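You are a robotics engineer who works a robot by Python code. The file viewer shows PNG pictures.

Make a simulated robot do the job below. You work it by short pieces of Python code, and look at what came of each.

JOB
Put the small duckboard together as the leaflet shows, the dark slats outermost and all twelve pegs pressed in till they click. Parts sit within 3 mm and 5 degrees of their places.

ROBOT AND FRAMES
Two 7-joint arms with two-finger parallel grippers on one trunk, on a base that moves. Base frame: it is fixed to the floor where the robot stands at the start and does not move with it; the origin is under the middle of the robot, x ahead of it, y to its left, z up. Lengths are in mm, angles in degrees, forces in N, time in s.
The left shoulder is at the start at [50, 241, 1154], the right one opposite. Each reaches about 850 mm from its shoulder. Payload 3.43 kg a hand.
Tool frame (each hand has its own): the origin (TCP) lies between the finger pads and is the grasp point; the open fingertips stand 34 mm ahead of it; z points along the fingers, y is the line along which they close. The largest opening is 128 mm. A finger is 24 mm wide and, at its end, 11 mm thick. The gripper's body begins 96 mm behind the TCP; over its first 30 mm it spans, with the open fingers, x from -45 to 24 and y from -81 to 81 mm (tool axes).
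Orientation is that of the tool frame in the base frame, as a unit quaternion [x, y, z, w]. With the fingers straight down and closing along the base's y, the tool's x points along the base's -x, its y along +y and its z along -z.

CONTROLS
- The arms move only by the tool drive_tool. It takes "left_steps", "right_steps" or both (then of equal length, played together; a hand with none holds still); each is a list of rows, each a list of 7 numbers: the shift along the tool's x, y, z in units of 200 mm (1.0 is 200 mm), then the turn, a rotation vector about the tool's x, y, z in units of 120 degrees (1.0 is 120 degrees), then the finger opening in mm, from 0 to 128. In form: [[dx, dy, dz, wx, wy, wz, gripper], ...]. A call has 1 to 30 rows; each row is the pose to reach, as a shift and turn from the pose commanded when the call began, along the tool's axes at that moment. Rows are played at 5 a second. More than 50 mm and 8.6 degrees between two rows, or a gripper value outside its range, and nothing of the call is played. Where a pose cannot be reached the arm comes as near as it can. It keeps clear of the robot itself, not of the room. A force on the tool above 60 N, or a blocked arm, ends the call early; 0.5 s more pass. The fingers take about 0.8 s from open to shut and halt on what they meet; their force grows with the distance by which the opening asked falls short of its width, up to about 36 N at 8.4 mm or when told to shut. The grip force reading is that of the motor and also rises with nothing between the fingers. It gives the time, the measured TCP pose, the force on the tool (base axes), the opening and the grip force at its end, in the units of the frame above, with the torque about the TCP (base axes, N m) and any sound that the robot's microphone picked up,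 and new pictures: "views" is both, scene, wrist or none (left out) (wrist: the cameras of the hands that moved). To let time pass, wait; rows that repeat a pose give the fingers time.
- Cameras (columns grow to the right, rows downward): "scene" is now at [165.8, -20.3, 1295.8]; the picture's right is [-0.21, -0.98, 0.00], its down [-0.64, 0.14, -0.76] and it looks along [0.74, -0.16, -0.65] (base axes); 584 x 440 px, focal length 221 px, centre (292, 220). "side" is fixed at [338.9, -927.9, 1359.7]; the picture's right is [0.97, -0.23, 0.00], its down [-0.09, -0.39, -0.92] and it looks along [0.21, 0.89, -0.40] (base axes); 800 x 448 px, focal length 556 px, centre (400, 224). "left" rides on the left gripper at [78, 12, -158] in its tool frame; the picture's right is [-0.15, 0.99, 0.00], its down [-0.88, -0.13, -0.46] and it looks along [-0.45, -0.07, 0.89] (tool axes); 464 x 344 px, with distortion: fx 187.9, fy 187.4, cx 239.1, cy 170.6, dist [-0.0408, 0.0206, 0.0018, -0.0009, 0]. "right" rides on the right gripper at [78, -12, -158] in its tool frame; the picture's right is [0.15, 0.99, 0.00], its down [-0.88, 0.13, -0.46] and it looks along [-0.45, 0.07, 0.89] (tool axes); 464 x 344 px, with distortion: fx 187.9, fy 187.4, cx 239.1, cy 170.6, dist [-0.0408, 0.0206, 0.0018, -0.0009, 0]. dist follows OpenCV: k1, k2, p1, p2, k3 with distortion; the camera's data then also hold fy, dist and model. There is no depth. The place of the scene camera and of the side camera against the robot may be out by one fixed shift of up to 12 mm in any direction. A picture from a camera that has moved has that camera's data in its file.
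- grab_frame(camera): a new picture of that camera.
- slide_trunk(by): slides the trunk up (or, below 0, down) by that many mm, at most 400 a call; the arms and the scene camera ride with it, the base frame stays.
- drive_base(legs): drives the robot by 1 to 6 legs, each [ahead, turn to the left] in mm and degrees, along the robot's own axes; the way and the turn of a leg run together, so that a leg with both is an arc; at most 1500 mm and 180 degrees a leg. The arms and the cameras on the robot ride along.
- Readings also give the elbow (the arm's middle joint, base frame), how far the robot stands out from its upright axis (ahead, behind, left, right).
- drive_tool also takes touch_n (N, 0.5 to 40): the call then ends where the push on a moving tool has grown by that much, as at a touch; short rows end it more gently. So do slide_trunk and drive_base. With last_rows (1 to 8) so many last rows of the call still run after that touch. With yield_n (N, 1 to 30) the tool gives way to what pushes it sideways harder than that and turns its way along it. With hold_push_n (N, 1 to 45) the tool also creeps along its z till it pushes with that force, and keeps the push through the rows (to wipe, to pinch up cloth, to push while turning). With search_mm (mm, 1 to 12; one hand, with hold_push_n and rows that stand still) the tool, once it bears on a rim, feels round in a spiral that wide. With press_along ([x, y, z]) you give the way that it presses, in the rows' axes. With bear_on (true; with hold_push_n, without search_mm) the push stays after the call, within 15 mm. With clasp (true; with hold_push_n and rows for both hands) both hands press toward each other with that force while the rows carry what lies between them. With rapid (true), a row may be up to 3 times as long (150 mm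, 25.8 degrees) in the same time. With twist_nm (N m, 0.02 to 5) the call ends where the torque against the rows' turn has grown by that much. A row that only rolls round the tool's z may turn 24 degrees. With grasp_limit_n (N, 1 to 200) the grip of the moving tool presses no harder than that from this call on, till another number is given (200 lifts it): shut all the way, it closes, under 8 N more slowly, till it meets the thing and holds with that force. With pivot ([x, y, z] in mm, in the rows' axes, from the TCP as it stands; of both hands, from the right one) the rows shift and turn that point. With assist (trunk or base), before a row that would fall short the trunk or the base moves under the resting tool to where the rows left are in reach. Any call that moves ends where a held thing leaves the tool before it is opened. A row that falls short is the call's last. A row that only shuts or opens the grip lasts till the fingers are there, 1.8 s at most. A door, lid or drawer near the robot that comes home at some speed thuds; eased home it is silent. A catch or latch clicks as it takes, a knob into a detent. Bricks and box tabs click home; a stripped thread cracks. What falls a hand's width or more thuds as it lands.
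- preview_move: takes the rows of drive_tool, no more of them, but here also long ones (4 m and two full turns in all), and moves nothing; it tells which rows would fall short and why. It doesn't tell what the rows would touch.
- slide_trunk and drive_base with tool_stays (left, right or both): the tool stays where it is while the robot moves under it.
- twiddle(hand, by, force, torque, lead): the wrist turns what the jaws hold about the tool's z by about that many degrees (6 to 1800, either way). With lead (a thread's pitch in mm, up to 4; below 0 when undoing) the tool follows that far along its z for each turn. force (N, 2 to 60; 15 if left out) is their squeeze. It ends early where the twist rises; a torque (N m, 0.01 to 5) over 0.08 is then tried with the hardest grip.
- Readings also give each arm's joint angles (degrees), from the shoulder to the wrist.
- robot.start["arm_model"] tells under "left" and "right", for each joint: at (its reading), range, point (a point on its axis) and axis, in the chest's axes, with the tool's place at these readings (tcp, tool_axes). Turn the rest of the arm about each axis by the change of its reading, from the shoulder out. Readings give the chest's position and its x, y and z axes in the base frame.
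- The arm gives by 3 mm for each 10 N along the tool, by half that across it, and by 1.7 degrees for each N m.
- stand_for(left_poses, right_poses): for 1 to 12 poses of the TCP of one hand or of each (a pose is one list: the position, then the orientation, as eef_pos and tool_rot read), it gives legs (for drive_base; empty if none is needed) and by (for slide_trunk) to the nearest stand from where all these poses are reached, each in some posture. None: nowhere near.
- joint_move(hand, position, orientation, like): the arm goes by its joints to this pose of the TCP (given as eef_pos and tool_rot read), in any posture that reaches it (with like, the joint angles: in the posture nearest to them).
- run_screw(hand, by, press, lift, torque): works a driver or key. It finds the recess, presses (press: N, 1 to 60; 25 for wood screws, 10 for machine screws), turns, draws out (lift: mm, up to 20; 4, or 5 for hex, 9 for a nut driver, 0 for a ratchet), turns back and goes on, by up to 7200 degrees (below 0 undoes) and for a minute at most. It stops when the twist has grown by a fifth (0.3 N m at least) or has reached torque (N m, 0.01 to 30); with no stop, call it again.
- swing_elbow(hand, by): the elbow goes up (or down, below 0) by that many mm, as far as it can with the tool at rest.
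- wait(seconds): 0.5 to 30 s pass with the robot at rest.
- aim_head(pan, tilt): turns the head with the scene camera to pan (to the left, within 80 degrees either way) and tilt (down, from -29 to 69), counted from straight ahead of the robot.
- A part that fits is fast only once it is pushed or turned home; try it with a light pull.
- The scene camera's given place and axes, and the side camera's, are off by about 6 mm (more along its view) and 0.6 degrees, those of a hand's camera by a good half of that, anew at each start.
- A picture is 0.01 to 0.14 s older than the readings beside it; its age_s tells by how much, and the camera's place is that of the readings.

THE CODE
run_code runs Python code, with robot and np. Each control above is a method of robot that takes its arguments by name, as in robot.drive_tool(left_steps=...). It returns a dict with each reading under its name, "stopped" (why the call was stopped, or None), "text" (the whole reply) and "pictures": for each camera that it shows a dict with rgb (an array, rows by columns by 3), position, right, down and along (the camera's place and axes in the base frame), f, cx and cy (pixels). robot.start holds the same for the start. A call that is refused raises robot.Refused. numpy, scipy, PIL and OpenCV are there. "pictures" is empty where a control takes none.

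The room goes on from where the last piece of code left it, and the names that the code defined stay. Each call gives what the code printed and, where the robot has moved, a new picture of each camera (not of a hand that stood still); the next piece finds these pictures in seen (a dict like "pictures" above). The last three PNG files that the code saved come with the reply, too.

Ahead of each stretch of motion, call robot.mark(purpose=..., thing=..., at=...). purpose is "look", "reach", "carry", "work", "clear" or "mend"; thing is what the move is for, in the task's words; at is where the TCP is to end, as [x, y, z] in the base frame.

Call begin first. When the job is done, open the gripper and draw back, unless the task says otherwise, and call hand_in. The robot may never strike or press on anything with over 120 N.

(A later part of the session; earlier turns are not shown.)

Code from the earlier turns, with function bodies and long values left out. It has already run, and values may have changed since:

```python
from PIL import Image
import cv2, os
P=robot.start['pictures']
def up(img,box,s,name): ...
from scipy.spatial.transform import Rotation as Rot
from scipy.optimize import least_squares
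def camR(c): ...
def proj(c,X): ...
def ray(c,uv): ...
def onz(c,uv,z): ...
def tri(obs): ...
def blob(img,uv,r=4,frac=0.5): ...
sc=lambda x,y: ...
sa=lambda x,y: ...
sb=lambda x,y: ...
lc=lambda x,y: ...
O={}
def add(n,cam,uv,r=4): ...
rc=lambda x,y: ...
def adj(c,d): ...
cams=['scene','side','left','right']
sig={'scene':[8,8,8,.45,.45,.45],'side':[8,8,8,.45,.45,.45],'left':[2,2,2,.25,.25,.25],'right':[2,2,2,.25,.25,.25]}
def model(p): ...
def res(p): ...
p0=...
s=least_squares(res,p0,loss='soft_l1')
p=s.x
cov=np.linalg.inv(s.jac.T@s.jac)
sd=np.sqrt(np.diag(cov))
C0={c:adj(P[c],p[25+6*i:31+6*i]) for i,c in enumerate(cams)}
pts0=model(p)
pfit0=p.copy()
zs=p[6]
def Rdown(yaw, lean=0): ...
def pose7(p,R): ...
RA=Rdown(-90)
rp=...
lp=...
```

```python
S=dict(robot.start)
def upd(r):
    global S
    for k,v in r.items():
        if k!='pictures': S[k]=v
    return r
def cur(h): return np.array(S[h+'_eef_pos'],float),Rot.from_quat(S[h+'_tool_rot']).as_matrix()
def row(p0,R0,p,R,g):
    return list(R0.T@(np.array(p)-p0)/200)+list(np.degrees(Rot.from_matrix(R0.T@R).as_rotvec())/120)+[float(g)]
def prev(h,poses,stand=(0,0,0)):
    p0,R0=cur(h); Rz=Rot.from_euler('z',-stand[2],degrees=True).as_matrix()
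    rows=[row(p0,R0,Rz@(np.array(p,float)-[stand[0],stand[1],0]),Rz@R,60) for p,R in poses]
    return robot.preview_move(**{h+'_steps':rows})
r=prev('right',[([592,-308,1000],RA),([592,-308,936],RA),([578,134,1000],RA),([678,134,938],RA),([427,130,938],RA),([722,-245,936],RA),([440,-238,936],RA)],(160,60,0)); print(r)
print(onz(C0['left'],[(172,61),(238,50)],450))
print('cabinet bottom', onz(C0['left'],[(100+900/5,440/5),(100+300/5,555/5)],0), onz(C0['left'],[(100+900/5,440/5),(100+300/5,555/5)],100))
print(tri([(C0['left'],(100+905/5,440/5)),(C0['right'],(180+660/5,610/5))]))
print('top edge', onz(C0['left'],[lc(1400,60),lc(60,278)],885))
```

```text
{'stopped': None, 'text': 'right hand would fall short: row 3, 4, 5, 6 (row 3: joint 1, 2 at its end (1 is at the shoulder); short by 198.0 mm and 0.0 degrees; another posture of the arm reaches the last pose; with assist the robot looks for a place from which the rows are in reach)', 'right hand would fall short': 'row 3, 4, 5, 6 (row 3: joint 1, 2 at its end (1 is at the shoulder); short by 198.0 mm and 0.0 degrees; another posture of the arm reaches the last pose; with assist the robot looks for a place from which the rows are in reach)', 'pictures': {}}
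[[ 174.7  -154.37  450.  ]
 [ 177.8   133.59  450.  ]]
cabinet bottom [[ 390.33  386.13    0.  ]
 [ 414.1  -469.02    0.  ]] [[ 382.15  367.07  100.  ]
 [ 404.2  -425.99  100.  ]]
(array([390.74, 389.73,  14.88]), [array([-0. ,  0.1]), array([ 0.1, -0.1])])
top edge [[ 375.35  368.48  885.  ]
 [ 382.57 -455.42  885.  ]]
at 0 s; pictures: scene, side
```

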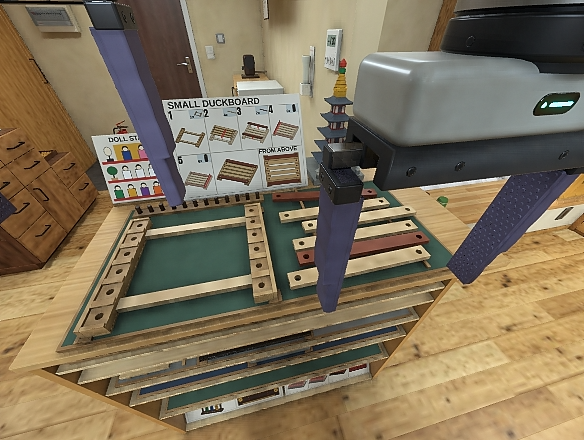

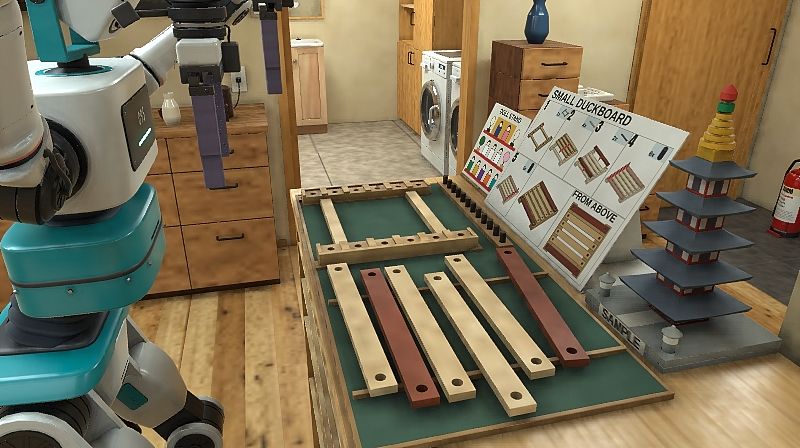

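```python
AM=robot.start['arm_model']
def fk(h,q,full=False):
    m=AM[h]; R=np.eye(3); t=np.zeros(3); pts=[]
    for i in range(7):
        a=np.array(m['axis'][i]); a=a/np.linalg.norm(a); pp=np.array(m['point'][i])
        pts.append(R@pp+t)
        Ri=Rot.from_rotvec(a*np.radians(q[i]-m['at'][i])).as_matrix()
        t=R@(pp-Ri@pp)+t; R=R@Ri
    p=R@np.array(m['tcp'])+t; Rt=R@np.array(m['tool_axes']).T
    return (p,Rt,pts) if full else (p,Rt)
def ik(h,p,R,q0,stand=(0,0,0),cz=1154.5,w=0.02):
    Rz=Rot.from_euler('z',-stand[2],degrees=True).as_matrix()
    pc=Rz@(np.array(p,float)-[stand[0],stand[1],cz]); Rc=Rz@R
    rg=np.array(AM[h]['range']); q0=np.clip(np.array(q0,float),rg[:,0]+1.1,rg[:,1]-1.1)
    def f(q):
        a,B=fk(h,q); return np.r_[a-pc,Rot.from_matrix(B@Rc.T).as_rotvec()*300,w*(q-q0)]
    s=least_squares(f,q0,bounds=(rg[:,0]+1,rg[:,1]-1))
    return s.x,np.linalg.norm(s.fun[:6]),fk(h,s.x,True)[2][3]
rng=np.random.default_rng(0)
def sols(h,p,R,stand,n=25):
    rg=np.array(AM[h]['range']); out=[]
    for i in range(n):
        q,e,el=ik(h,p,R,rng.uniform(rg[:,0],rg[:,1]),stand)
        if e<1: out.append((q.round(),el.round()))
    return sorted(out,key=lambda a:a[0][0])
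for q,el in sols('right',[578,134,938],RA,(160,80,0),40): print(q,el)
print()
for q,el in sols('right',[592,-308,938],RA,(160,80,0),40): print(q,el)
```

```text
[  70.   -2.  -64.   86. -113.  114.  -12.] [ 344. -214.  -95.]
[  70.   -2.  -64.   86.   67. -114.  168.] [ 344. -214.  -95.]
[  70.   -2.  -64.   86.   67. -114.  168.] [ 344. -214.  -95.]
[  70.   -2.  -64.   86. -113.  114.  -12.] [ 344. -214.  -95.]
[  70.   -2.  -64.   86.   67. -114.  168.] [ 344. -214.  -95.]
[  70.   -2.  -64.   86.   67. -114.  168.] [ 344. -214.  -95.]
[  77.    1.  -71.   86.   75. -107.  171.] [ 354. -228.  -63.]
[  77.    1.  -71.   86.   75. -107.  171.] [ 354. -228.  -63.]
[ 86.   3. -82.  86. -94.  97.  -7.] [ 360. -239.  -17.]
[ 99.   3. -97.  86. -81.  84.  -8.] [ 357. -239.   45.]
[ 104.    3. -102.   86.  105.  -79.  171.] [ 353. -235.   69.]
[ 106.    2. -106.   86.  -72.   77.  -10.] [ 349. -232.   83.]
[ 108.    1. -108.   86.  -70.   75.  -11.] [ 346. -229.   93.]
[ 139.  -22. -146.   86.  -10.   49.  -44.] [ 249. -115.  202.]

[-48. 115.  41. 103. 104. -77. 120.] [ 168. -516.   85.]
[-39. 123.  25. 103. -68.  68. -63.] [ 173. -498.  125.]
[-31. 146.  -0. 103. 140. -48. 100.] [ 200. -415.  209.]
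[-31. 146.  -0. 103. 140. -48. 100.] [ 200. -415.  209.]
[-31. 146.  -0. 103. -40.  48. -80.] [ 200. -415.  209.]
[-31. 146.  -0. 103. 140. -48. 100.] [ 200. -415.  209.]
[-31. 146.  -0. 103. 140. -48. 100.] [ 200. -415.  209.]
[-31. 146.  -0. 103. -40.  48. -80.] [ 200. -415.  209.]
[  47.   60.  -30.  103.   74. -114.  119.] [ 181. -505.  -97.]
[  47.   60.  -30.  103.   74. -114.  119.] [ 181. -505.  -97.]
[  59.   67.  -47.  103.   81. -106.  121.] [ 173. -520.  -59.]
[ 62.  68. -52. 103. -97. 104. -59.] [ 172. -522.  -50.]
[ 88.  72. -85. 103. -90.  94. -58.] [ 167. -529.   -1.]
[ 97.  72. -95. 103. -87.  91. -58.] [ 167. -529.   13.]
[ 98.  71. -96. 103.  93. -91. 122.] [ 166. -529.   14.]
[ 102.   71. -101.  103.  -86.   89.  -58.] [ 166. -528.   21.]
[ 107.   71. -107.  103.  -85.   88.  -58.] [ 166. -528.   29.]
[ 108.   71. -108.  103.   95.  -87.  122.] [ 166. -528.   31.]
[ 109.   71. -109.  103.   96.  -87.  121.] [ 166. -528.   32.]
[ 120.  -22.  124.  103. -115.  -65.   23.] [ 309. -141.  138.]
[ 120.  -22.  124.  103. -115.  -65.   23.] [ 309. -141.  138.]
[ 122.   68. -125.  103.  -80.   82.  -59.] [ 166. -523.   58.]
[ 136.   62. -146.  103.  107.  -73.  119.] [ 169. -510.  101.]
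[ 136.   -6.  146.  103.   38.   47. -141.] [ 276. -218.  212.]
[ 136.   62. -146.  103.  -73.   73.  -61.] [ 169. -510.  101.]
[ 136.   -6.  146.  103. -142.  -47.   39.] [ 276. -218.  212.]
[ 136.   62. -146.  103.  -73.   73.  -61.] [ 169. -510.  101.]
at 0 s; pictures: none, as the robot has not moved
```

```python
def test(h,p,R,stand,dz):
    Rz=Rot.from_euler('z',-stand[2],degrees=True).as_matrix()
    pp=Rz@(np.array(p,float)-[stand[0],stand[1],dz])+[-3.4,-1,0]
    r=robot.stand_for(**{h+'_poses':[pose7(pp,Rz@R)]})
    return r['legs']==[] and r['by']==0
qR=[105,30,-105,90,-85,85,-30]; qL=[105,30,-75,90,95,-90,100]
for stand,dz in [((165,80,0),40)]:
    print(stand,dz)
    for nm,h,p,R in [('s0','right',[440,-238,936],RA),('s5','right',[722,-245,936],RA),('s5up','right',[722,-245,1010],RA),('far','right',[678,134,938],RA),('farup','right',[678,134,1000],RA),('near','right',[427,130,938],RA),('nearup','right',[427,130,1000],RA),
        ('p6','right',[753,119,945],Rdown(0,12)),('p6','right',[753,119,945],Rdown(0,0)),('p8','right',[754,57,945],Rdown(0,0)),('p11','right',[756,-36,945],Rdown(0)),('R0','right',[430,-14,960],Rdown(0)),('R0','right',[430,-14,960],Rdown(45)),('R5','right',[680,-10,960],Rdown(0)),
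        ('p0','left',[750,304,945],Rdown(0)),('p5','left',[753,149,945],Rdown(0)),('p6','left',[753,119,945],Rdown(0)),('p7','left',[753,88,945],Rdown(0)),('L0','left',[425,278,960],Rdown(0)),('L0','left',[425,278,1000],Rdown(0)),('L5','left',[676,282,960],Rdown(0))]:
        q,e,el=ik(h,p,R,qR if h=='right' else qL,stand,1154.5+dz)
        print(nm,q.round(),round(e,1),el.round(),test(h,p,R,stand,dz))
```

```text
(165, 80, 0) 40
s0 [ 103.   87. -109.  142.  -94.   86.  -36.] 0.0 [  85. -550.    1.] True
s5 [  97.   44. -106.   73.  -82.   81.  -63.] 0.0 [ 284. -444.   22.] False
s5up [ 104.   44. -103.   72.  -80.   89.  -63.] 0.0 [ 281. -443.   51.] False
far [  94.   -4. -101.   59.  -81.   82.  -28.] 0.0 [ 357. -200.   18.] False
farup [100.  -4. -98.  59. -77.  87. -28.] 0.0 [ 354. -201.   50.] False
near [  99.    1. -100.  115.  -86.   77.   23.] 0.0 [ 357. -227.   46.] True
nearup [109.   2. -96. 115. -75.  78.  20.] 0.0 [ 344. -233.   99.] True
p6 [  94.   -5. -103.   53.  -88.   75. -122.] 0.0 [ 357. -197.   19.] False
p6 [  90.  -17.  -99.   22.  -81.   87. -142.] 0.1 [ 341. -132.   -1.] False
p8 [  92.   -1.  -99.   43.  -82.   85. -136.] 0.0 [ 359. -216.    8.] False
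p11 [  93.   15. -100.   57.  -82.   84. -138.] 0.0 [ 355. -300.   14.] False
R0 [ 102.   31. -100.  137.  -86.   80.  -75.] 0.0 [ 320. -385.   54.] True
R0 [ 101.   31. -100.  137.  -86.   81. -120.] 0.0 [ 321. -385.   50.] True
R5 [  97.   21. -100.   81.  -83.   84. -121.] 0.0 [ 344. -336.   31.] True
p0 [ 88.  30. -89.  65.  89. -89.  35.] 0.0 [328. 380.  -9.] False
p5 [ 88.   8. -89.  52.  88. -89.  44.] 0.0 [360. 265.  -9.] False
p6 [ 88.   3. -89.  47.  88. -89.  45.] 0.0 [360. 236.  -9.] False
p7 [ 88.  -4. -89.  40.  88. -89.  44.] 0.0 [358. 202.  -9.] False
L0 [ 89.  58. -88. 143.  92. -91.  85.] 13.6 [233. 492.  -4.] False
L0 [ 95.  58. -84. 143. 101. -95.  86.] 10.6 [232. 492.  18.] False
L5 [ 90.  39. -89.  89.  90. -91.  50.] 0.0 [304. 420.  -2.] True
at 0 s; pictures: scene, side
```

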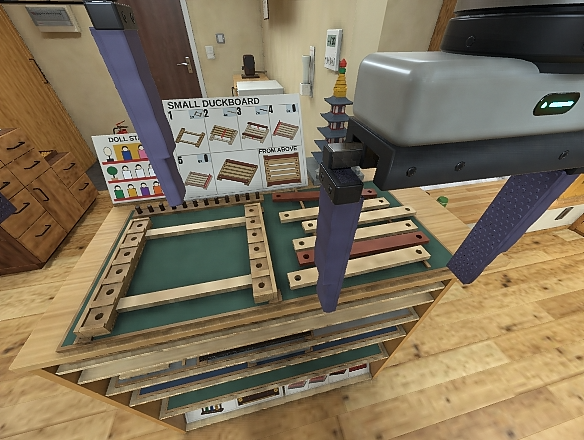

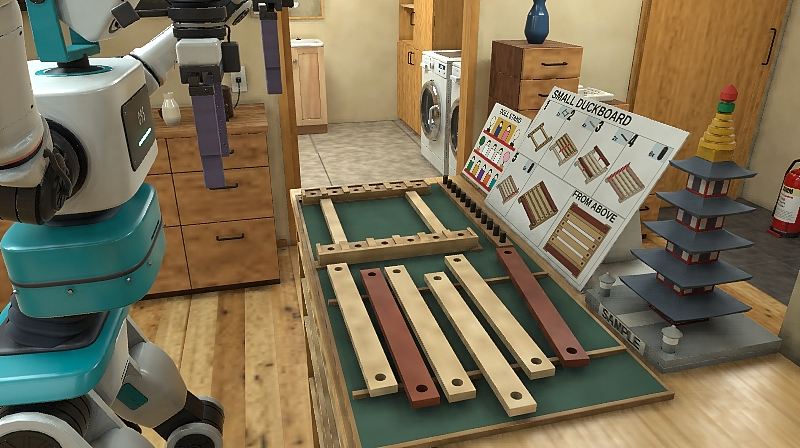

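```python
for x in (520,550,580,600,620,640):
    r=prev('left',[([400,200,1100],Rdown(0)),([480,241,940],Rdown(0)),([x,241,920],Rdown(0))])
    s_=robot.stand_for(left_poses=[pose7([x,241,920],Rdown(0))])
    print(x,r['text'][:260],'|',s_['legs'],s_['by'])
for x in (300,280,260):
    r=prev('left',[([400,200,1100],Rdown(0)),([400,241,940],Rdown(0)),([x,210,920],Rdown(0))])
    print(x,r['text'][:260])
```

```text
520 every row is in reach | [] 0.0
550 every row is in reach | [[75.0, 0.0]] 0.0
580 every row is in reach | [[75.0, 0.0]] 0.0
600 every row is in reach | [[75.0, 0.0]] 0.0
620 every row is in reach | [[75.0, 0.0]] 0.0
640 every row is in reach | [[75.0, 0.0], [0.0, -15.0]] 0.0
300 every row is in reach
280 every row is in reach
260 left hand would fall short: row 3 (row 3: joint 4 at its end (1 is at the shoulder); short by 14.0 mm and 0.0 degrees; the last pose is in reach with the trunk moved by -100.0 mm; with assist the robot looks for a place from which the rows are in reach)
at 0 s; pictures: scene, side
```

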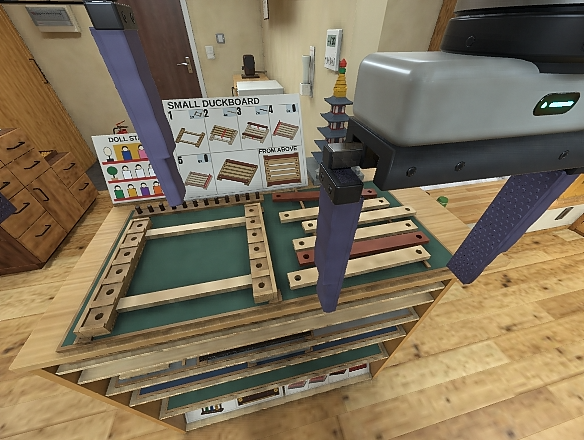

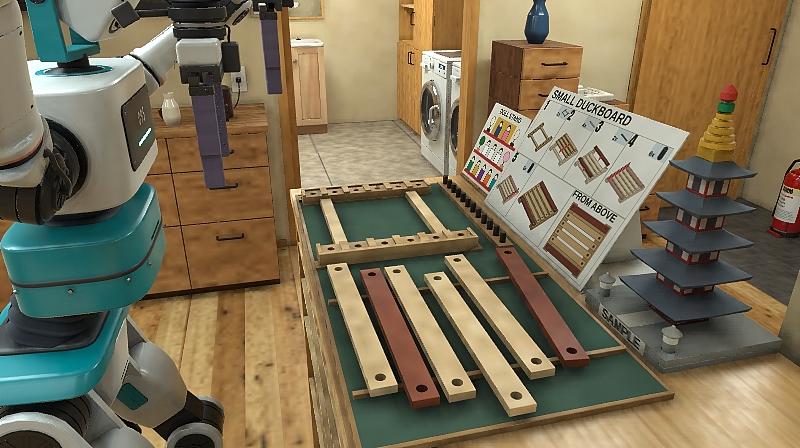

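```python
robot.mark(purpose='reach',thing='light slat',at=[645,-253,1060])
r=upd(robot.slide_trunk(by=30))
r=upd(robot.drive_base(legs=[[0,60],[179,-59]])); print(r['text'])
r=upd(robot.aim_head(pan=-5,tilt=56)); print(r['stopped'])
```

```text
t: 10.4
left_eef_pos: [431.7, 261.5, 1251.1]
left_tool_rot: [-0.107, 0.994, 0.0, -0.001]
left_force: [-0.2, 0.2, 0.3]
left_ft_torque: [0.01, -0.02, 0.01]
left_width: 128.2
left_grasp_force: 0.1
left_joint angles: [125.9, 27.8, -78.0, 92.7, 126.2, -114.2, 76.4]
left_elbow: [296.1, 495.8, 1352.2]
right_eef_pos: [400.6, -10.7, 1183.5]
right_tool_rot: [-0.109, 0.994, -0.001, 0.0]
right_force: [-0.3, 0.2, 0.3]
right_ft_torque: [0.0, -0.03, -0.02]
right_width: 128.0
right_grasp_force: 0.1
right_joint angles: [-16.7, 142.1, 60.9, 121.4, -32.6, 85.7, -114.4]
right_elbow: [327.6, -302.3, 1426.0]
trunk travel left (down, up): [-355.0, 46.0]
robot x, y, heading: [107.3, 77.5, 12.5]
stands out: [401.0, 280.0, 434.0, 487.0]
chest position: [107.8, 75.8, 1183.9]
chest axes: [[0.9765, 0.2156, 0.0], [-0.2156, 0.9765, 0.0], [0.0, 0.0, 1.0]]
head pan, tilt: [-11.9, 40.9]
stops so far: 1
stopped in leg 2: the robot was blocked (the scanner: something stands in the base's way); the commanded pose is now the measured one
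None
at 12 s; pictures: scene, right, left, side
```

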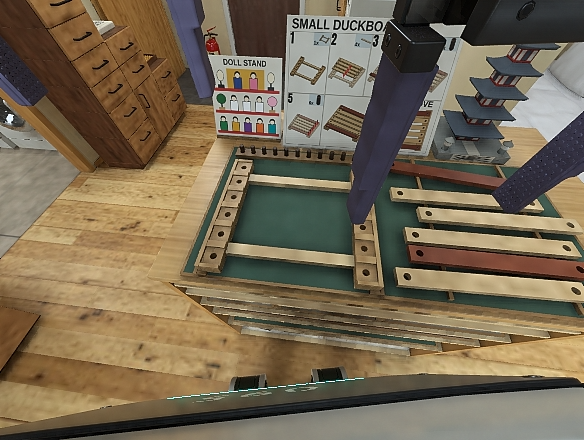

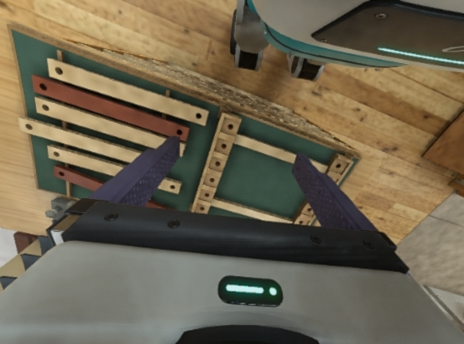

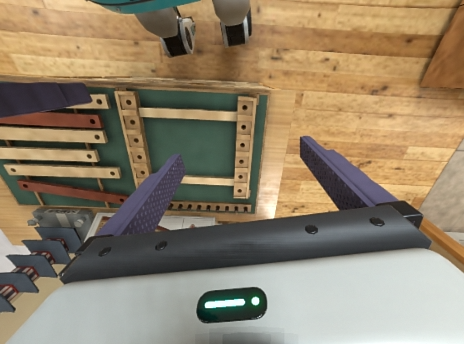

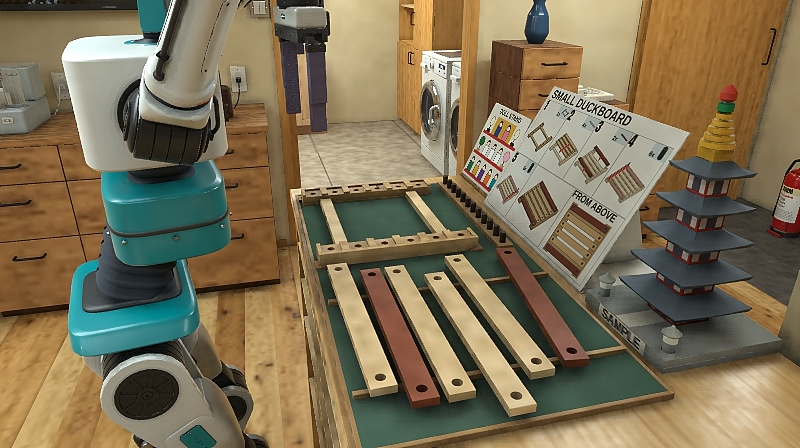

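```python
VIEWS=[]
def holefit(c,X,rad=7.0,uv0=None,search=0):
    """centre of a dark round hole whose rim lies level at X"""
    g=c['rgb'].astype(float)@[.5,.35,.15]
    J=np.array([proj(c,np.array(X)+d)[0]-proj(c,X)[0] for d in ([1,0,0],[0,1,0])]).T
    Ji=np.linalg.inv(J); uv=proj(c,X)[0] if uv0 is None else np.array(uv0,float)
    H,W=g.shape; Rp=int(np.ceil(np.linalg.norm(J,2)*rad*2+2))
    if not(Rp+search<uv[0]<W-Rp-search and Rp+search<uv[1]<H-Rp-search): return None
    def win(uv):
        x0,y0=int(uv[0])-Rp,int(uv[1])-Rp
        if x0<0 or y0<0: return None
        w=g[y0:y0+2*Rp+1,x0:x0+2*Rp+1]; yy,xx=np.mgrid[:w.shape[0],:w.shape[1]]
        U=np.stack([xx+x0+.5,yy+y0+.5],-1); r=np.linalg.norm((U-uv)@Ji.T,axis=-1); return w,U,r
    mm=np.linalg.norm(Ji,2)
    if search:
        best=(-1e9,uv)
        for du in np.arange(-search,search+.1,1):
            for dv in np.arange(-search,search+.1,1):
                w,U,r=win(uv+[du,dv]); a=w[r<max(rad*.7,mm*.8)]; b=w[(r>rad*1.25)&(r<rad*1.25+max(3,mm))]
                s=(np.percentile(b,30)-a.mean())/(b.mean()+10)
                if s>best[0]: best=(s,uv+[du,dv])
        uv=best[1]
    for it in range(6):
        o=win(uv)
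        if o is None: return None
        w,U,r=o; ring=w[(r>rad+mm*.8)&(r<rad+mm*.8+max(3,mm))]; bg=np.median(ring); ins=w[r<max(rad*.7,mm*.8)]
        if len(ins)==0: return None
        lo=np.percentile(ins,80)
        if bg-lo<8 : return None
        m=np.clip((bg-w-0.2*(bg-lo))/(0.7*(bg-lo)),0,1)*np.clip((rad+mm*1.3-r)/mm,0,1)
        uv=(m[...,None]*U).sum((0,1))/m.sum()
    area=m.sum()/abs(np.linalg.det(J))
    return uv,2*np.sqrt(area/np.pi),np.std(ring)/bg
def overlay(c,pts,name,s=3,box=None,extra=None):
    from PIL import ImageDraw
    im=Image.fromarray(c['rgb']); box=box or (0,0,im.width,im.height); im=im.crop(box); im=im.resize((int(im.width*s),int(im.height*s)),Image.BICUBIC)
    d=ImageDraw.Draw(im)
    for n,uv in pts.items():
        x,y=(np.array(uv)-box[:2])*s; d.line([x-4,y,x+4,y],fill='cyan'); d.line([x,y-4,x,y+4],fill='cyan'); d.text((x+8,y-14),n,fill='yellow')
    for L in (extra or []):
        d.line([tuple((np.array(u)-box[:2])*s) for u in L],fill='magenta')
    im.save(name)
def detect(c,pts,search=4,dmin=9,dmax=18,ringmax=.25):
    o={}
    for n,X in pts.items():
        if (np.array(X)-c['position'])@c['along']<20: continue
        try: f=holefit(c,X,7.0 if n[0]=='S' else 6.3,search=search)
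        except Exception as e: f=None
        if f and dmin<f[1]<dmax and f[2]<ringmax: o[n]=f[0]
    return o
P1={k:dict(v) for k,v in seen.items()}
for k,nm in zip(('scene','left','right'),'abc'):
    o=detect(P1[k],pts0,search=6 if k=='scene' else 3); P1[k]['obs']=o
    overlay(P1[k],o,nm+'.png',3,{'scene':(150,120,584,330),'left':(0,60,300,240),'right':(0,10,380,240)}[k])
def stand(): 
    a=S['chest axes'][0]; return (S['chest position'][0],S['chest position'][1],np.degrees(np.arctan2(a[1],a[0]))),S['chest position'][2]
st,cz=stand()
q1,e,el=ik('right',[645,-253,1050],Rdown(-88.7),qR,st,cz); print(q1,e)
q0=np.array(S['right_joint angles']); Rz=Rot.from_euler('z',st[2],degrees=True).as_matrix()
for t in np.linspace(0,1,11):
    p_,R_,pts_=fk('right',q0+(q1-q0)*t,True); print(round(t,1),Rz@p_+[st[0],st[1],cz],Rz@R_[:,2],Rz@pts_[3]+[st[0],st[1],cz])
```

```text
[ 113.89   68.84 -102.67   89.85  -81.49   99.7   -58.06] 0.004721279259633998
0.0 [ 399.94  -11.65 1184.25] [ 0.  0. -1.] [ 327.42 -303.55 1425.72]
0.1 [ 454.2   -70.34 1213.28] [ 0.12  0.07 -0.99] [ 281.96 -347.94 1410.86]
0.2 [ 488.71 -139.01 1229.93] [ 0.2   0.14 -0.97] [ 246.09 -386.77 1380.17]
0.3 [ 509.49 -203.73 1225.86] [ 0.25  0.22 -0.94] [ 224.24 -417.94 1338.46]
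0.4 [ 524.93 -252.44 1201.26] [ 0.26  0.29 -0.92] [ 218.86 -439.94 1292.09]
0.5 [ 541.27 -278.39 1163.22] [ 0.23  0.36 -0.9 ] [ 229.98 -452.11 1248.1 ]
0.6 [ 560.55 -281.91 1121.59] [ 0.18  0.4  -0.9 ] [ 255.08 -454.68 1213.12]
0.7 [ 581.6  -269.95 1084.81] [ 0.1   0.4  -0.91] [ 289.54 -448.73 1192.31]
0.8 [ 602.76 -253.6  1058.23] [ 0.04  0.33 -0.94] [ 327.32 -435.96 1188.69]
0.9 [ 623.72 -244.8  1045.3 ] [-0.    0.2  -0.98] [ 361.93 -418.44 1202.75]
1.0 [ 645. -253. 1050.] [-0. -0. -1.] [ 387.32 -398.31 1232.59]
at 12 s; pictures: a.png, b.png, c.png
```

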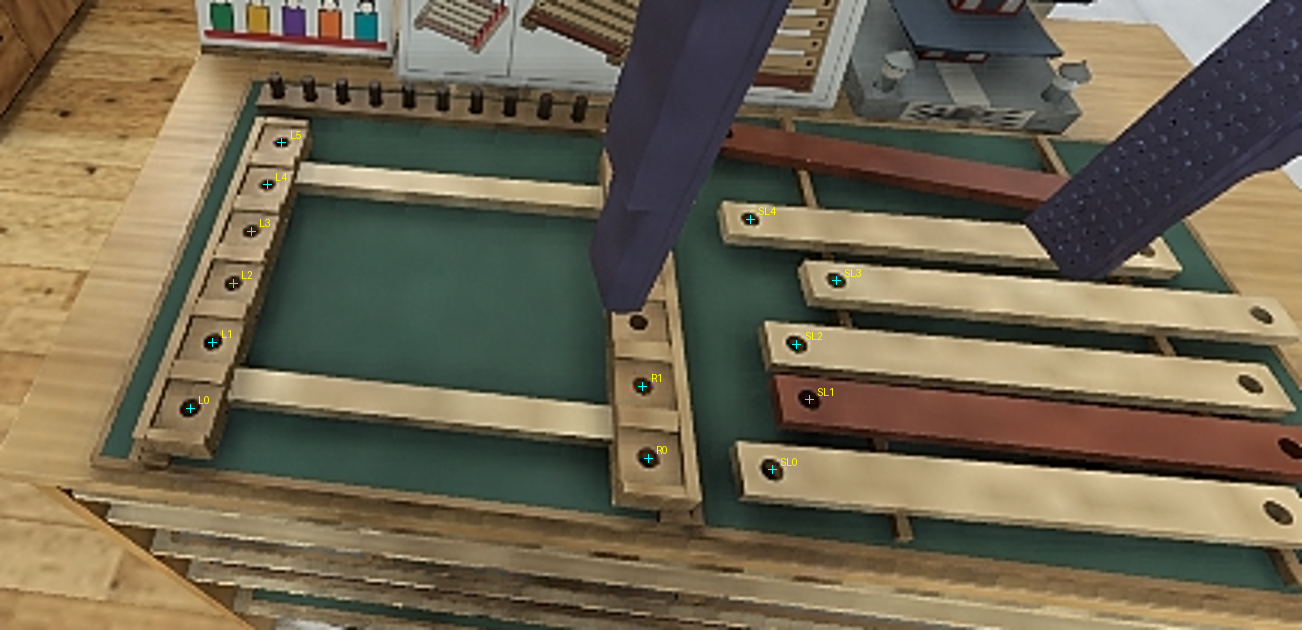

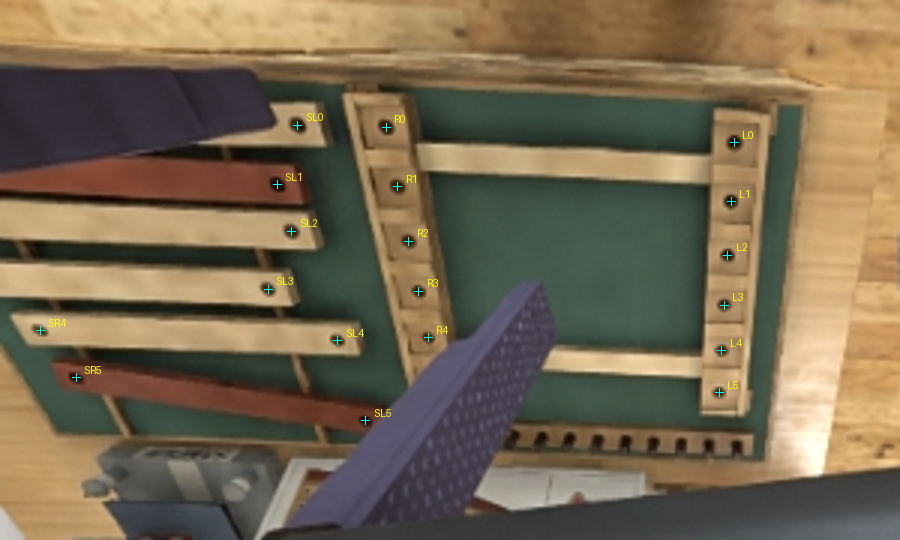

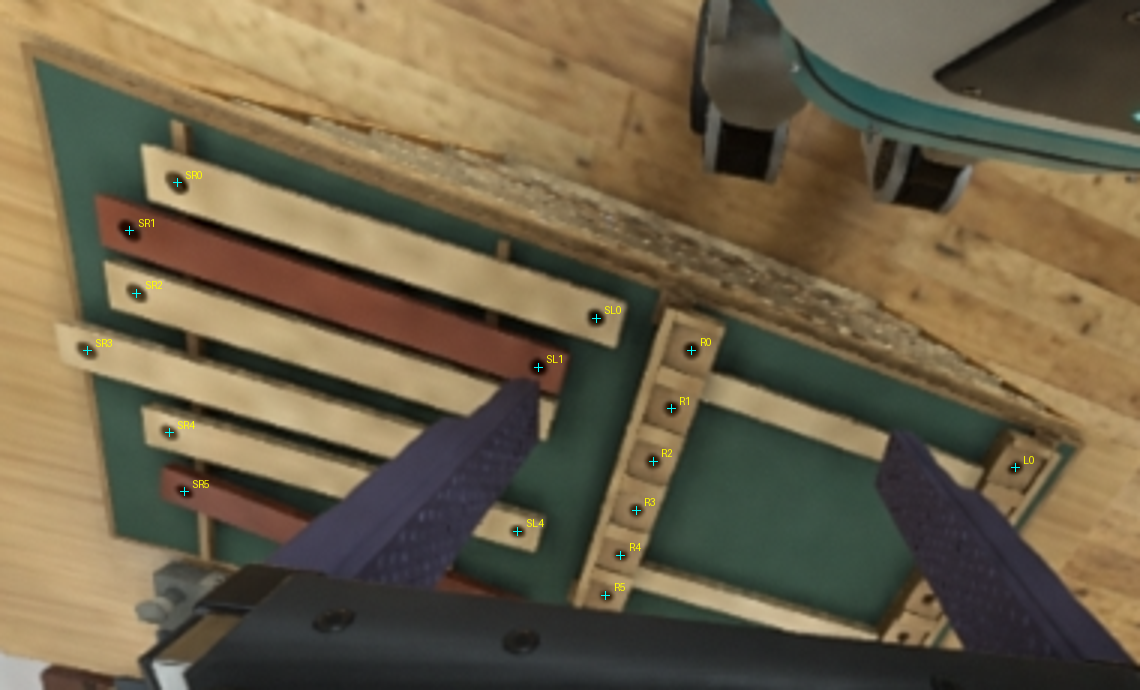

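```python
from scipy.spatial.transform import Slerp
def mkrows(h,wps,g=None,step=40,ang=7.5,blend=25,ease=True,n=None):
    """wps: list of (p,R,g). smooth path through them, as rows"""
    p0,R0=cur(h); g0=GR[h] if g is None else g
    W=[(p0,R0,g0)]+[(np.array(a,float),b,c) for a,b,c in wps]
    pos=[];rot=[];gr=[];s=[0]
    for (a,Ra,ga),(b,Rb,gb) in zip(W[:-1],W[1:]):
        rv=Rot.from_matrix(Ra.T@Rb).as_rotvec(); L=max(np.linalg.norm(b-a),np.degrees(np.linalg.norm(rv))*step/ang,1e-3)
        s.append(s[-1]+L)
    s=np.array(s); T=s[-1]; sl=Slerp(s,Rot.from_matrix([w[1] for w in W])); PP=np.array([w[0] for w in W]); GG=np.array([w[2] for w in W],float)
    def at(u):
        b=min(blend,u,T-u); us=np.linspace(u-b,u+b,9) if b>0 else [u]
        return np.mean([[np.interp(x,s,PP[:,k]) for k in range(3)] for x in us],0),sl(np.clip(u,0,T)).as_matrix(),np.interp(u,s,GG)
    N=n or max(1,int(np.ceil(T/step)))
    if ease and N>=2 and n is None:
        N+=2; w=np.ones(N); w[0]=.4; w[-1]=.25; w[-2]=min(w[-2],.6) ; w[1]=min(w[1],.8)
        if w.sum()<T/step: w=np.insert(w,2,1.)
    else: w=np.ones(N)
    us=np.cumsum(w)/w.sum()*T
    return [row(p0,R0,*at(u)) for u in us]
GR={'left':128,'right':128}
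def brief(r,h):
    print(h,'t',r['t'],'pos',r[h+'_eef_pos'],'F',r[h+'_force'],'T',r[h+'_ft_torque'],'w',r[h+'_width'],'gf',r[h+'_grasp_force'],'stop',r['stopped'],*[f'{k}: {v}' for k,v in r.items() if k not in robot.start and k!='pictures'])
def go(h,wps,views='none',kw={},check=True,**a):
    rows=mkrows(h,wps,**a)
    if check:
        t=robot.preview_move(**{h+'_steps':rows})['text']
        if 'every row' not in t: raise RuntimeError(t)
    r=upd(robot.drive_tool(**{h+'_steps':rows},views=views,**kw)); GR[h]=rows[-1][6]; brief(r,h); return r
robot.mark(purpose='clear',thing='frame',at=[540,430,1040])
r=go('left',[([540,430,1040],Rdown(12),26)])
robot.mark(purpose='reach',thing='light slat',at=[645,-253,1050])
q1,e,el=ik('right',[645,-253,1050],Rdown(-88.7),[105,60,-105,90,-85,95,-58],st,cz,w=.05)
r=upd(robot.joint_move(hand='right',position=[645,-253,1050],orientation=pose7([0,0,0],Rdown(-88.7))[3:],like=[float(x) for x in q1])); print(r['text'])
```

```text
left t 13.9 pos [538.0, 428.7, 1039.6] F [0.1, -0.1, -0.1] T [-0.01, 0.03, -0.02] w 25.9 gf 0.1 stop None left joints allow a turn about the tool's z of: [210.0, -130.0] stops so far: 1
t: 18.9
left_eef_pos: [537.9, 428.8, 1039.5]
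left_tool_rot: [-0.107, 0.994, -0.001, 0.002]
left_force: [-0.5, -0.1, 0.9]
left_ft_torque: [0.0, -0.01, 0.0]
left_width: 25.9
left_grasp_force: 0.0
left_joint angles: [109.8, 45.8, -102.0, 91.8, 103.6, -91.7, 44.6]
left_elbow: [271.6, 572.7, 1261.4]
right_eef_pos: [644.7, -252.9, 1049.6]
right_tool_rot: [0.699, 0.715, -0.001, -0.002]
right_force: [0.2, -0.2, -0.4]
right_ft_torque: [0.0, 0.0, -0.01]
right_width: 128.0
right_grasp_force: 0.1
right_joint angles: [111.2, 69.2, -99.6, 89.9, -82.3, 100.4, -58.0]
right_elbow: [387.9, -399.2, 1230.5]
trunk travel left (down, up): [-355.0, 46.0]
robot x, y, heading: [107.3, 77.5, 12.5]
stands out: [543.0, 280.0, 517.0, 583.0]
chest position: [107.8, 76.4, 1187.2]
chest axes: [[0.9765, 0.2156, -0.0001], [-0.2156, 0.9765, -0.0001], [0.0001, 0.0001, 1.0]]
head pan, tilt: [-5.0, 56.0]
stops so far: 1
at 19 s; pictures: scene, right, left, side
```

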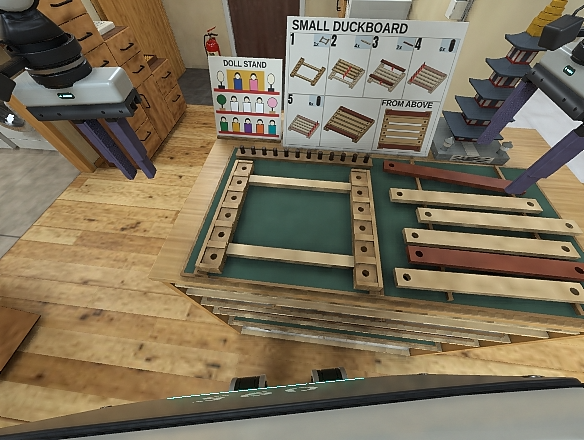

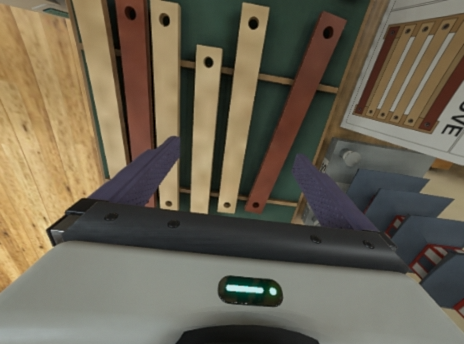

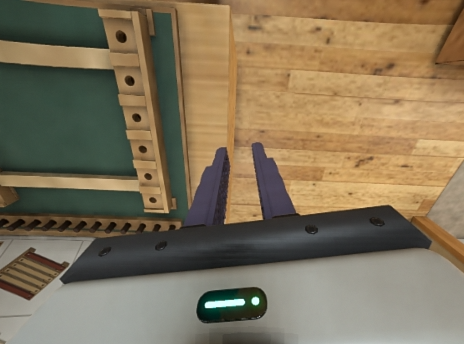

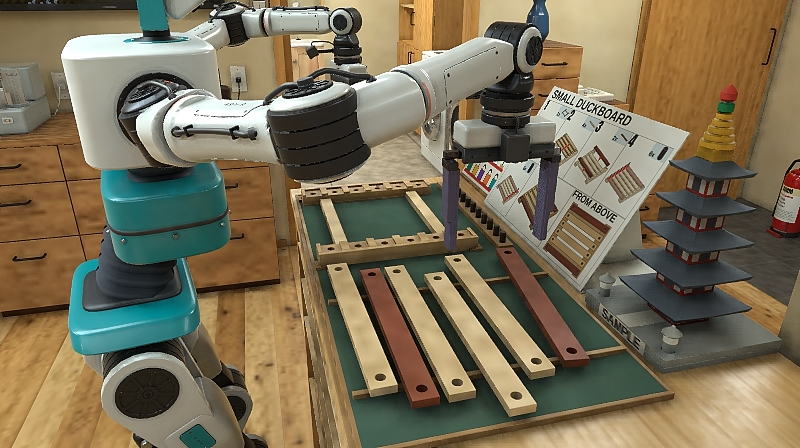

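```python
def adjc(c,d):
    "correction in the camera's own frame"
    c2=dict(c); B=camR(c); B2=Rot.from_rotvec(np.radians(d[3:])).as_matrix()@B
    c2['position']=c['position']+B.T@d[:3]; c2['right'],c2['down'],c2['along']=B2; return c2
PAR={'frame':pfit0[:6].copy(),'zs':pfit0[6:7].copy(),'c_left':np.zeros(6),'c_right':np.zeros(6),'c_side':np.zeros(6),'c_scene':np.zeros(6)}
for i in range(6): PAR[f's{i}']=pfit0[7+3*i:10+3*i].copy()
PRI={'c_left':np.array([2,2,3,.25,.25,.25]),'c_right':np.array([2,2,3,.25,.25,.25]),'c_side':np.array([8,8,8,.45,.45,.45]),'c_scene':np.array([8,8,8,.45,.45,.45])}
def mpts(Q):
    return model(np.r_[Q['frame'],Q['zs'],np.concatenate([Q[f's{i}'] for i in range(6)])])
def vcam(v,Q=None):
    Q=Q or PAR; d=Q['c_'+v['cam']].copy()
    if 'key' in v: d=d+Q[v['key']]
    return adjc(v['c'],d)
def addview(cam,c,obs,sig=.2):
    v=dict(cam=cam,c=c,obs=obs,sig=sig)
    if cam!='side':
        k=f'v{len(VIEWS)}'; v['key']=k; PAR[k]=np.zeros(6); PRI[k]=np.array([3,3,3,.15,.15,.15]) if cam=='scene' else np.array([.25,.25,.25,.05,.05,.05])
    VIEWS.append(v); return v
EXTRA=[]
def BA(verbose=True):
    keys=list(PAR); ix=np.cumsum([0]+[len(PAR[k]) for k in keys])
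    un=lambda x:{k:x[a:b] for k,a,b in zip(keys,ix[:-1],ix[1:])}
    def f(x):
        Q=un(x); pts=mpts(Q); r=[]
        for v in VIEWS:
            if v['obs']: r.append(((proj(vcam(v,Q),[pts[n] for n in v['obs']])-np.array(list(v['obs'].values())))/v['sig']).ravel())
        for k in PRI: r.append(Q[k]/PRI[k])
        for e in EXTRA: r.append(np.atleast_1d(e(Q)))
        return np.concatenate(r)
    s=least_squares(f,np.concatenate([PAR[k] for k in keys]),loss='soft_l1',f_scale=1.5,x_scale='jac',max_nfev=40)
    PAR.update(un(s.x)); SD=un(np.sqrt(np.diag(np.linalg.pinv(s.jac.T@s.jac))))
    if verbose:
        print('frame',PAR['frame'],np.degrees(PAR['frame'][3]).round(2),SD['frame'],'zs',PAR['zs'],SD['zs'])
        for i in range(6): print(i,PAR[f's{i}']*[1,1,57.3],SD[f's{i}']*[1,1,57.3])
        for k in('c_left','c_right','c_side','c_scene'): print(k,PAR[k],SD[k])
        pts=mpts(PAR)
        for v in VIEWS:
            if not v['obs']: continue
            e=proj(vcam(v),[pts[n] for n in v['obs']])-np.array(list(v['obs'].values())); m=np.linalg.norm(e,axis=1)
            print(v['cam'],len(m),'rms %.2f'%np.sqrt((m**2).mean()),[(n,round(float(a),1)) for n,a in zip(v['obs'],m) if a>.6],PAR[v['key']] if 'key' in v else '')
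for k in cams:
    o={}
    for n in O:
        if k in O[n]:
            f=holefit(P[k],pts0[n],7 if n[0]=='S' else 6.3,uv0=O[n][k])
            if f: o[n]=f[0]
    addview(k,P[k],o,.25)
for k in('left','right'): addview(k,P1[k],P1[k]['obs'])
P2={k:dict(v) for k,v in seen.items()}
for k,nm in zip(('scene','left','right'),'abc'):
    o=detect(P2[k],pts0,search=6 if k=='scene' else 4,ringmax=.35); addview(k,P2[k],o,.25 if k=='scene' else .2)
    overlay(P2[k],o,nm+'.png',4,{'scene':(170,120,584,330),'left':(0,0,300,260),'right':(60,0,380,240)}[k])
BA()
```

```text
frame [552.44 131.39 912.25   0.02  50.19 293.13] 0.99 [0.67 0.66 2.11 0.   0.08 0.39] zs [910.32] [2.1]
0 [ 438.98 -239.42    2.47] [0.42 0.46 0.1 ]
1 [ 487.33 -271.34    0.97] [0.44 0.47 0.1 ]
2 [ 531.26 -270.67    1.47] [0.47 0.49 0.1 ]
3 [ 591.59 -309.13    1.56] [0.51 0.51 0.1 ]
4 [ 644.28 -254.6     1.53] [0.55 0.54 0.1 ]
5 [ 721.62 -246.29   -7.01] [0.61 0.6  0.11]
c_left [-0.59 -0.4   2.6  -0.11  0.04 -0.11] [0.96 1.22 1.9  0.09 0.07 0.08]
c_right [ 0.62 -0.3  -1.92 -0.21 -0.24  0.03] [0.61 1.12 1.87 0.11 0.07 0.08]
c_side [ 0.57 -0.91 -3.88  0.16  0.01  0.14] [1.3  2.17 1.52 0.05 0.08 0.07]
c_scene [ 4.64 -6.91 -1.18 -0.3   0.24  0.13] [2.2  2.59 2.55 0.14 0.12 0.12]
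scene 23 rms 0.08 [] [ 0.81 -1.02  0.12 -0.01  0.    0.01]
side 24 rms 0.15 [] 
left 16 rms 0.12 [] [ 0.01 -0.18 -0.08 -0.09  0.03 -0.01]
right 6 rms 0.12 [] [-0.08  0.11  0.01  0.04  0.03 -0.04]
left 19 rms 0.11 [] [-0.01  0.08  0.26  0.03 -0.06  0.  ]
right 16 rms 0.12 [] [ 0.08 -0.05 -0.15 -0.03 -0.03  0.04]
scene 20 rms 0.08 [] [-0.19  0.15 -0.29 -0.02  0.02  0.  ]
left 6 rms 0.11 [] [-0.01  0.08 -0.12  0.02  0.02  0.  ]
right 5 rms 0.09 [] [ 0.01 -0.07  0.13 -0.02 -0.01 -0.  ]
at 19 s; pictures: a.png, b.png, c.png
```

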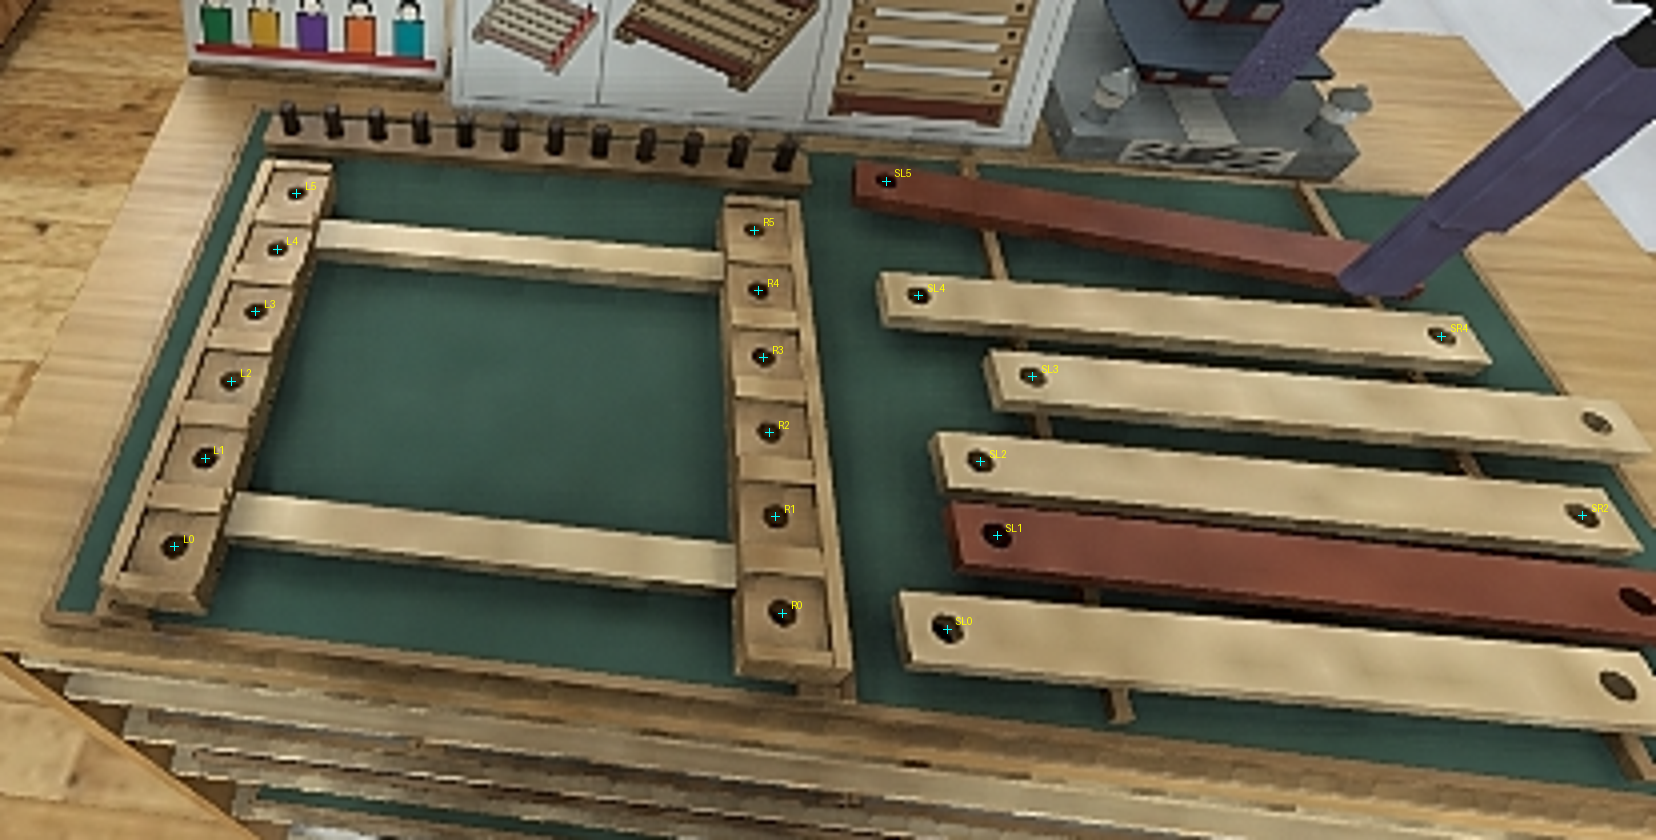

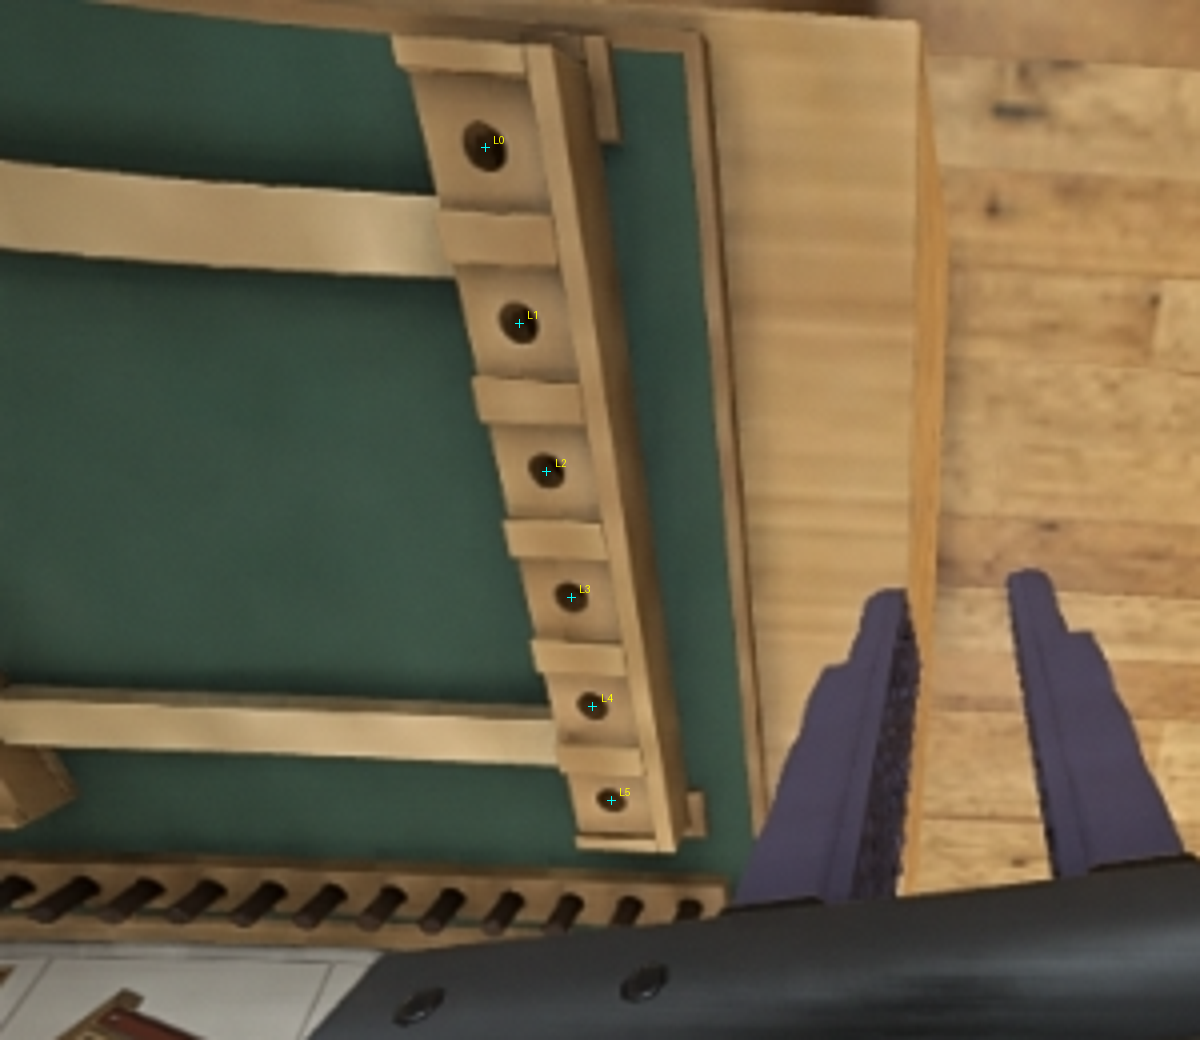

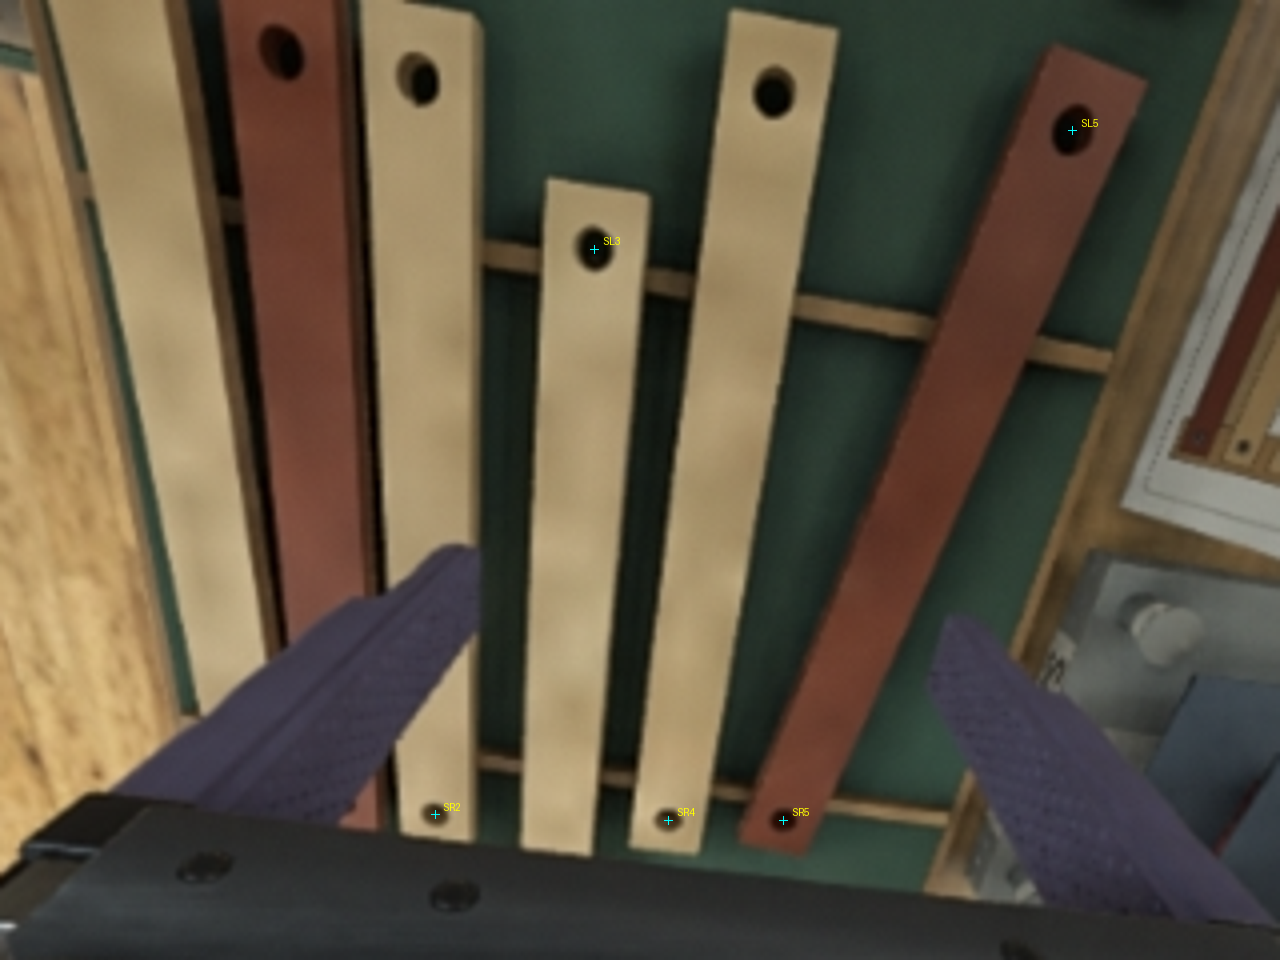

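```python
def rect(c,o,ax,ay,W,H,s=6,name=None,grid=10):
    "picture of the plane through o; ax to the right, ay down; W,H=(lo,hi) in mm"
    us=np.arange(W[0],W[1],1/s)+.5/s; vs=np.arange(H[0],H[1],1/s)+.5/s; U,V=np.meshgrid(us,vs)
    X=np.array(o)+U.reshape(-1,1)*ax+V.reshape(-1,1)*ay; uv=(proj(c,X)-.5).astype(np.float32).reshape(*U.shape,2)
    im=cv2.remap(c['rgb'],uv[...,0],uv[...,1],cv2.INTER_CUBIC)
    if grid:
        for a in np.arange(np.ceil(W[0]/grid)*grid,W[1],grid):
            for b in np.arange(np.ceil(H[0]/grid)*grid,H[1],grid):
                cv2.circle(im,(int((a-W[0])*s),int((b-H[0])*s)),1 if (a or b) else 3,(0,255,255),-1)
    if name: Image.fromarray(im).save(name)
    return im
pts=mpts(PAR); th=PAR['frame'][3]; FA=np.array([np.cos(th),np.sin(th),0]); FB=np.array([-np.sin(th),np.cos(th),0])
cl=vcam(VIEWS[-2]); cr=vcam(VIEWS[-1])
a=rect(cl,pts['L1'],-FB,-FA,(-35,35),(-90,85),7); b=rect(cl,pts['L1']+[0,0,4],-FB,-FA,(-35,35),(-90,85),7)
Image.fromarray(np.hstack([a,b])).save('a.png')
t=PAR['s3'][2]; A_=np.array([np.cos(t),np.sin(t),0]); B_=np.array([-np.sin(t),np.cos(t),0])
rect(cr,pts['SL3'],A_,-B_,(-180,90),(-80,90),5,'b.png')
up(P2['left']['rgb'],(190,130,300,230),10,'c.png')
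```

```text
at 19 s; pictures: a.png, b.png, c.png
```

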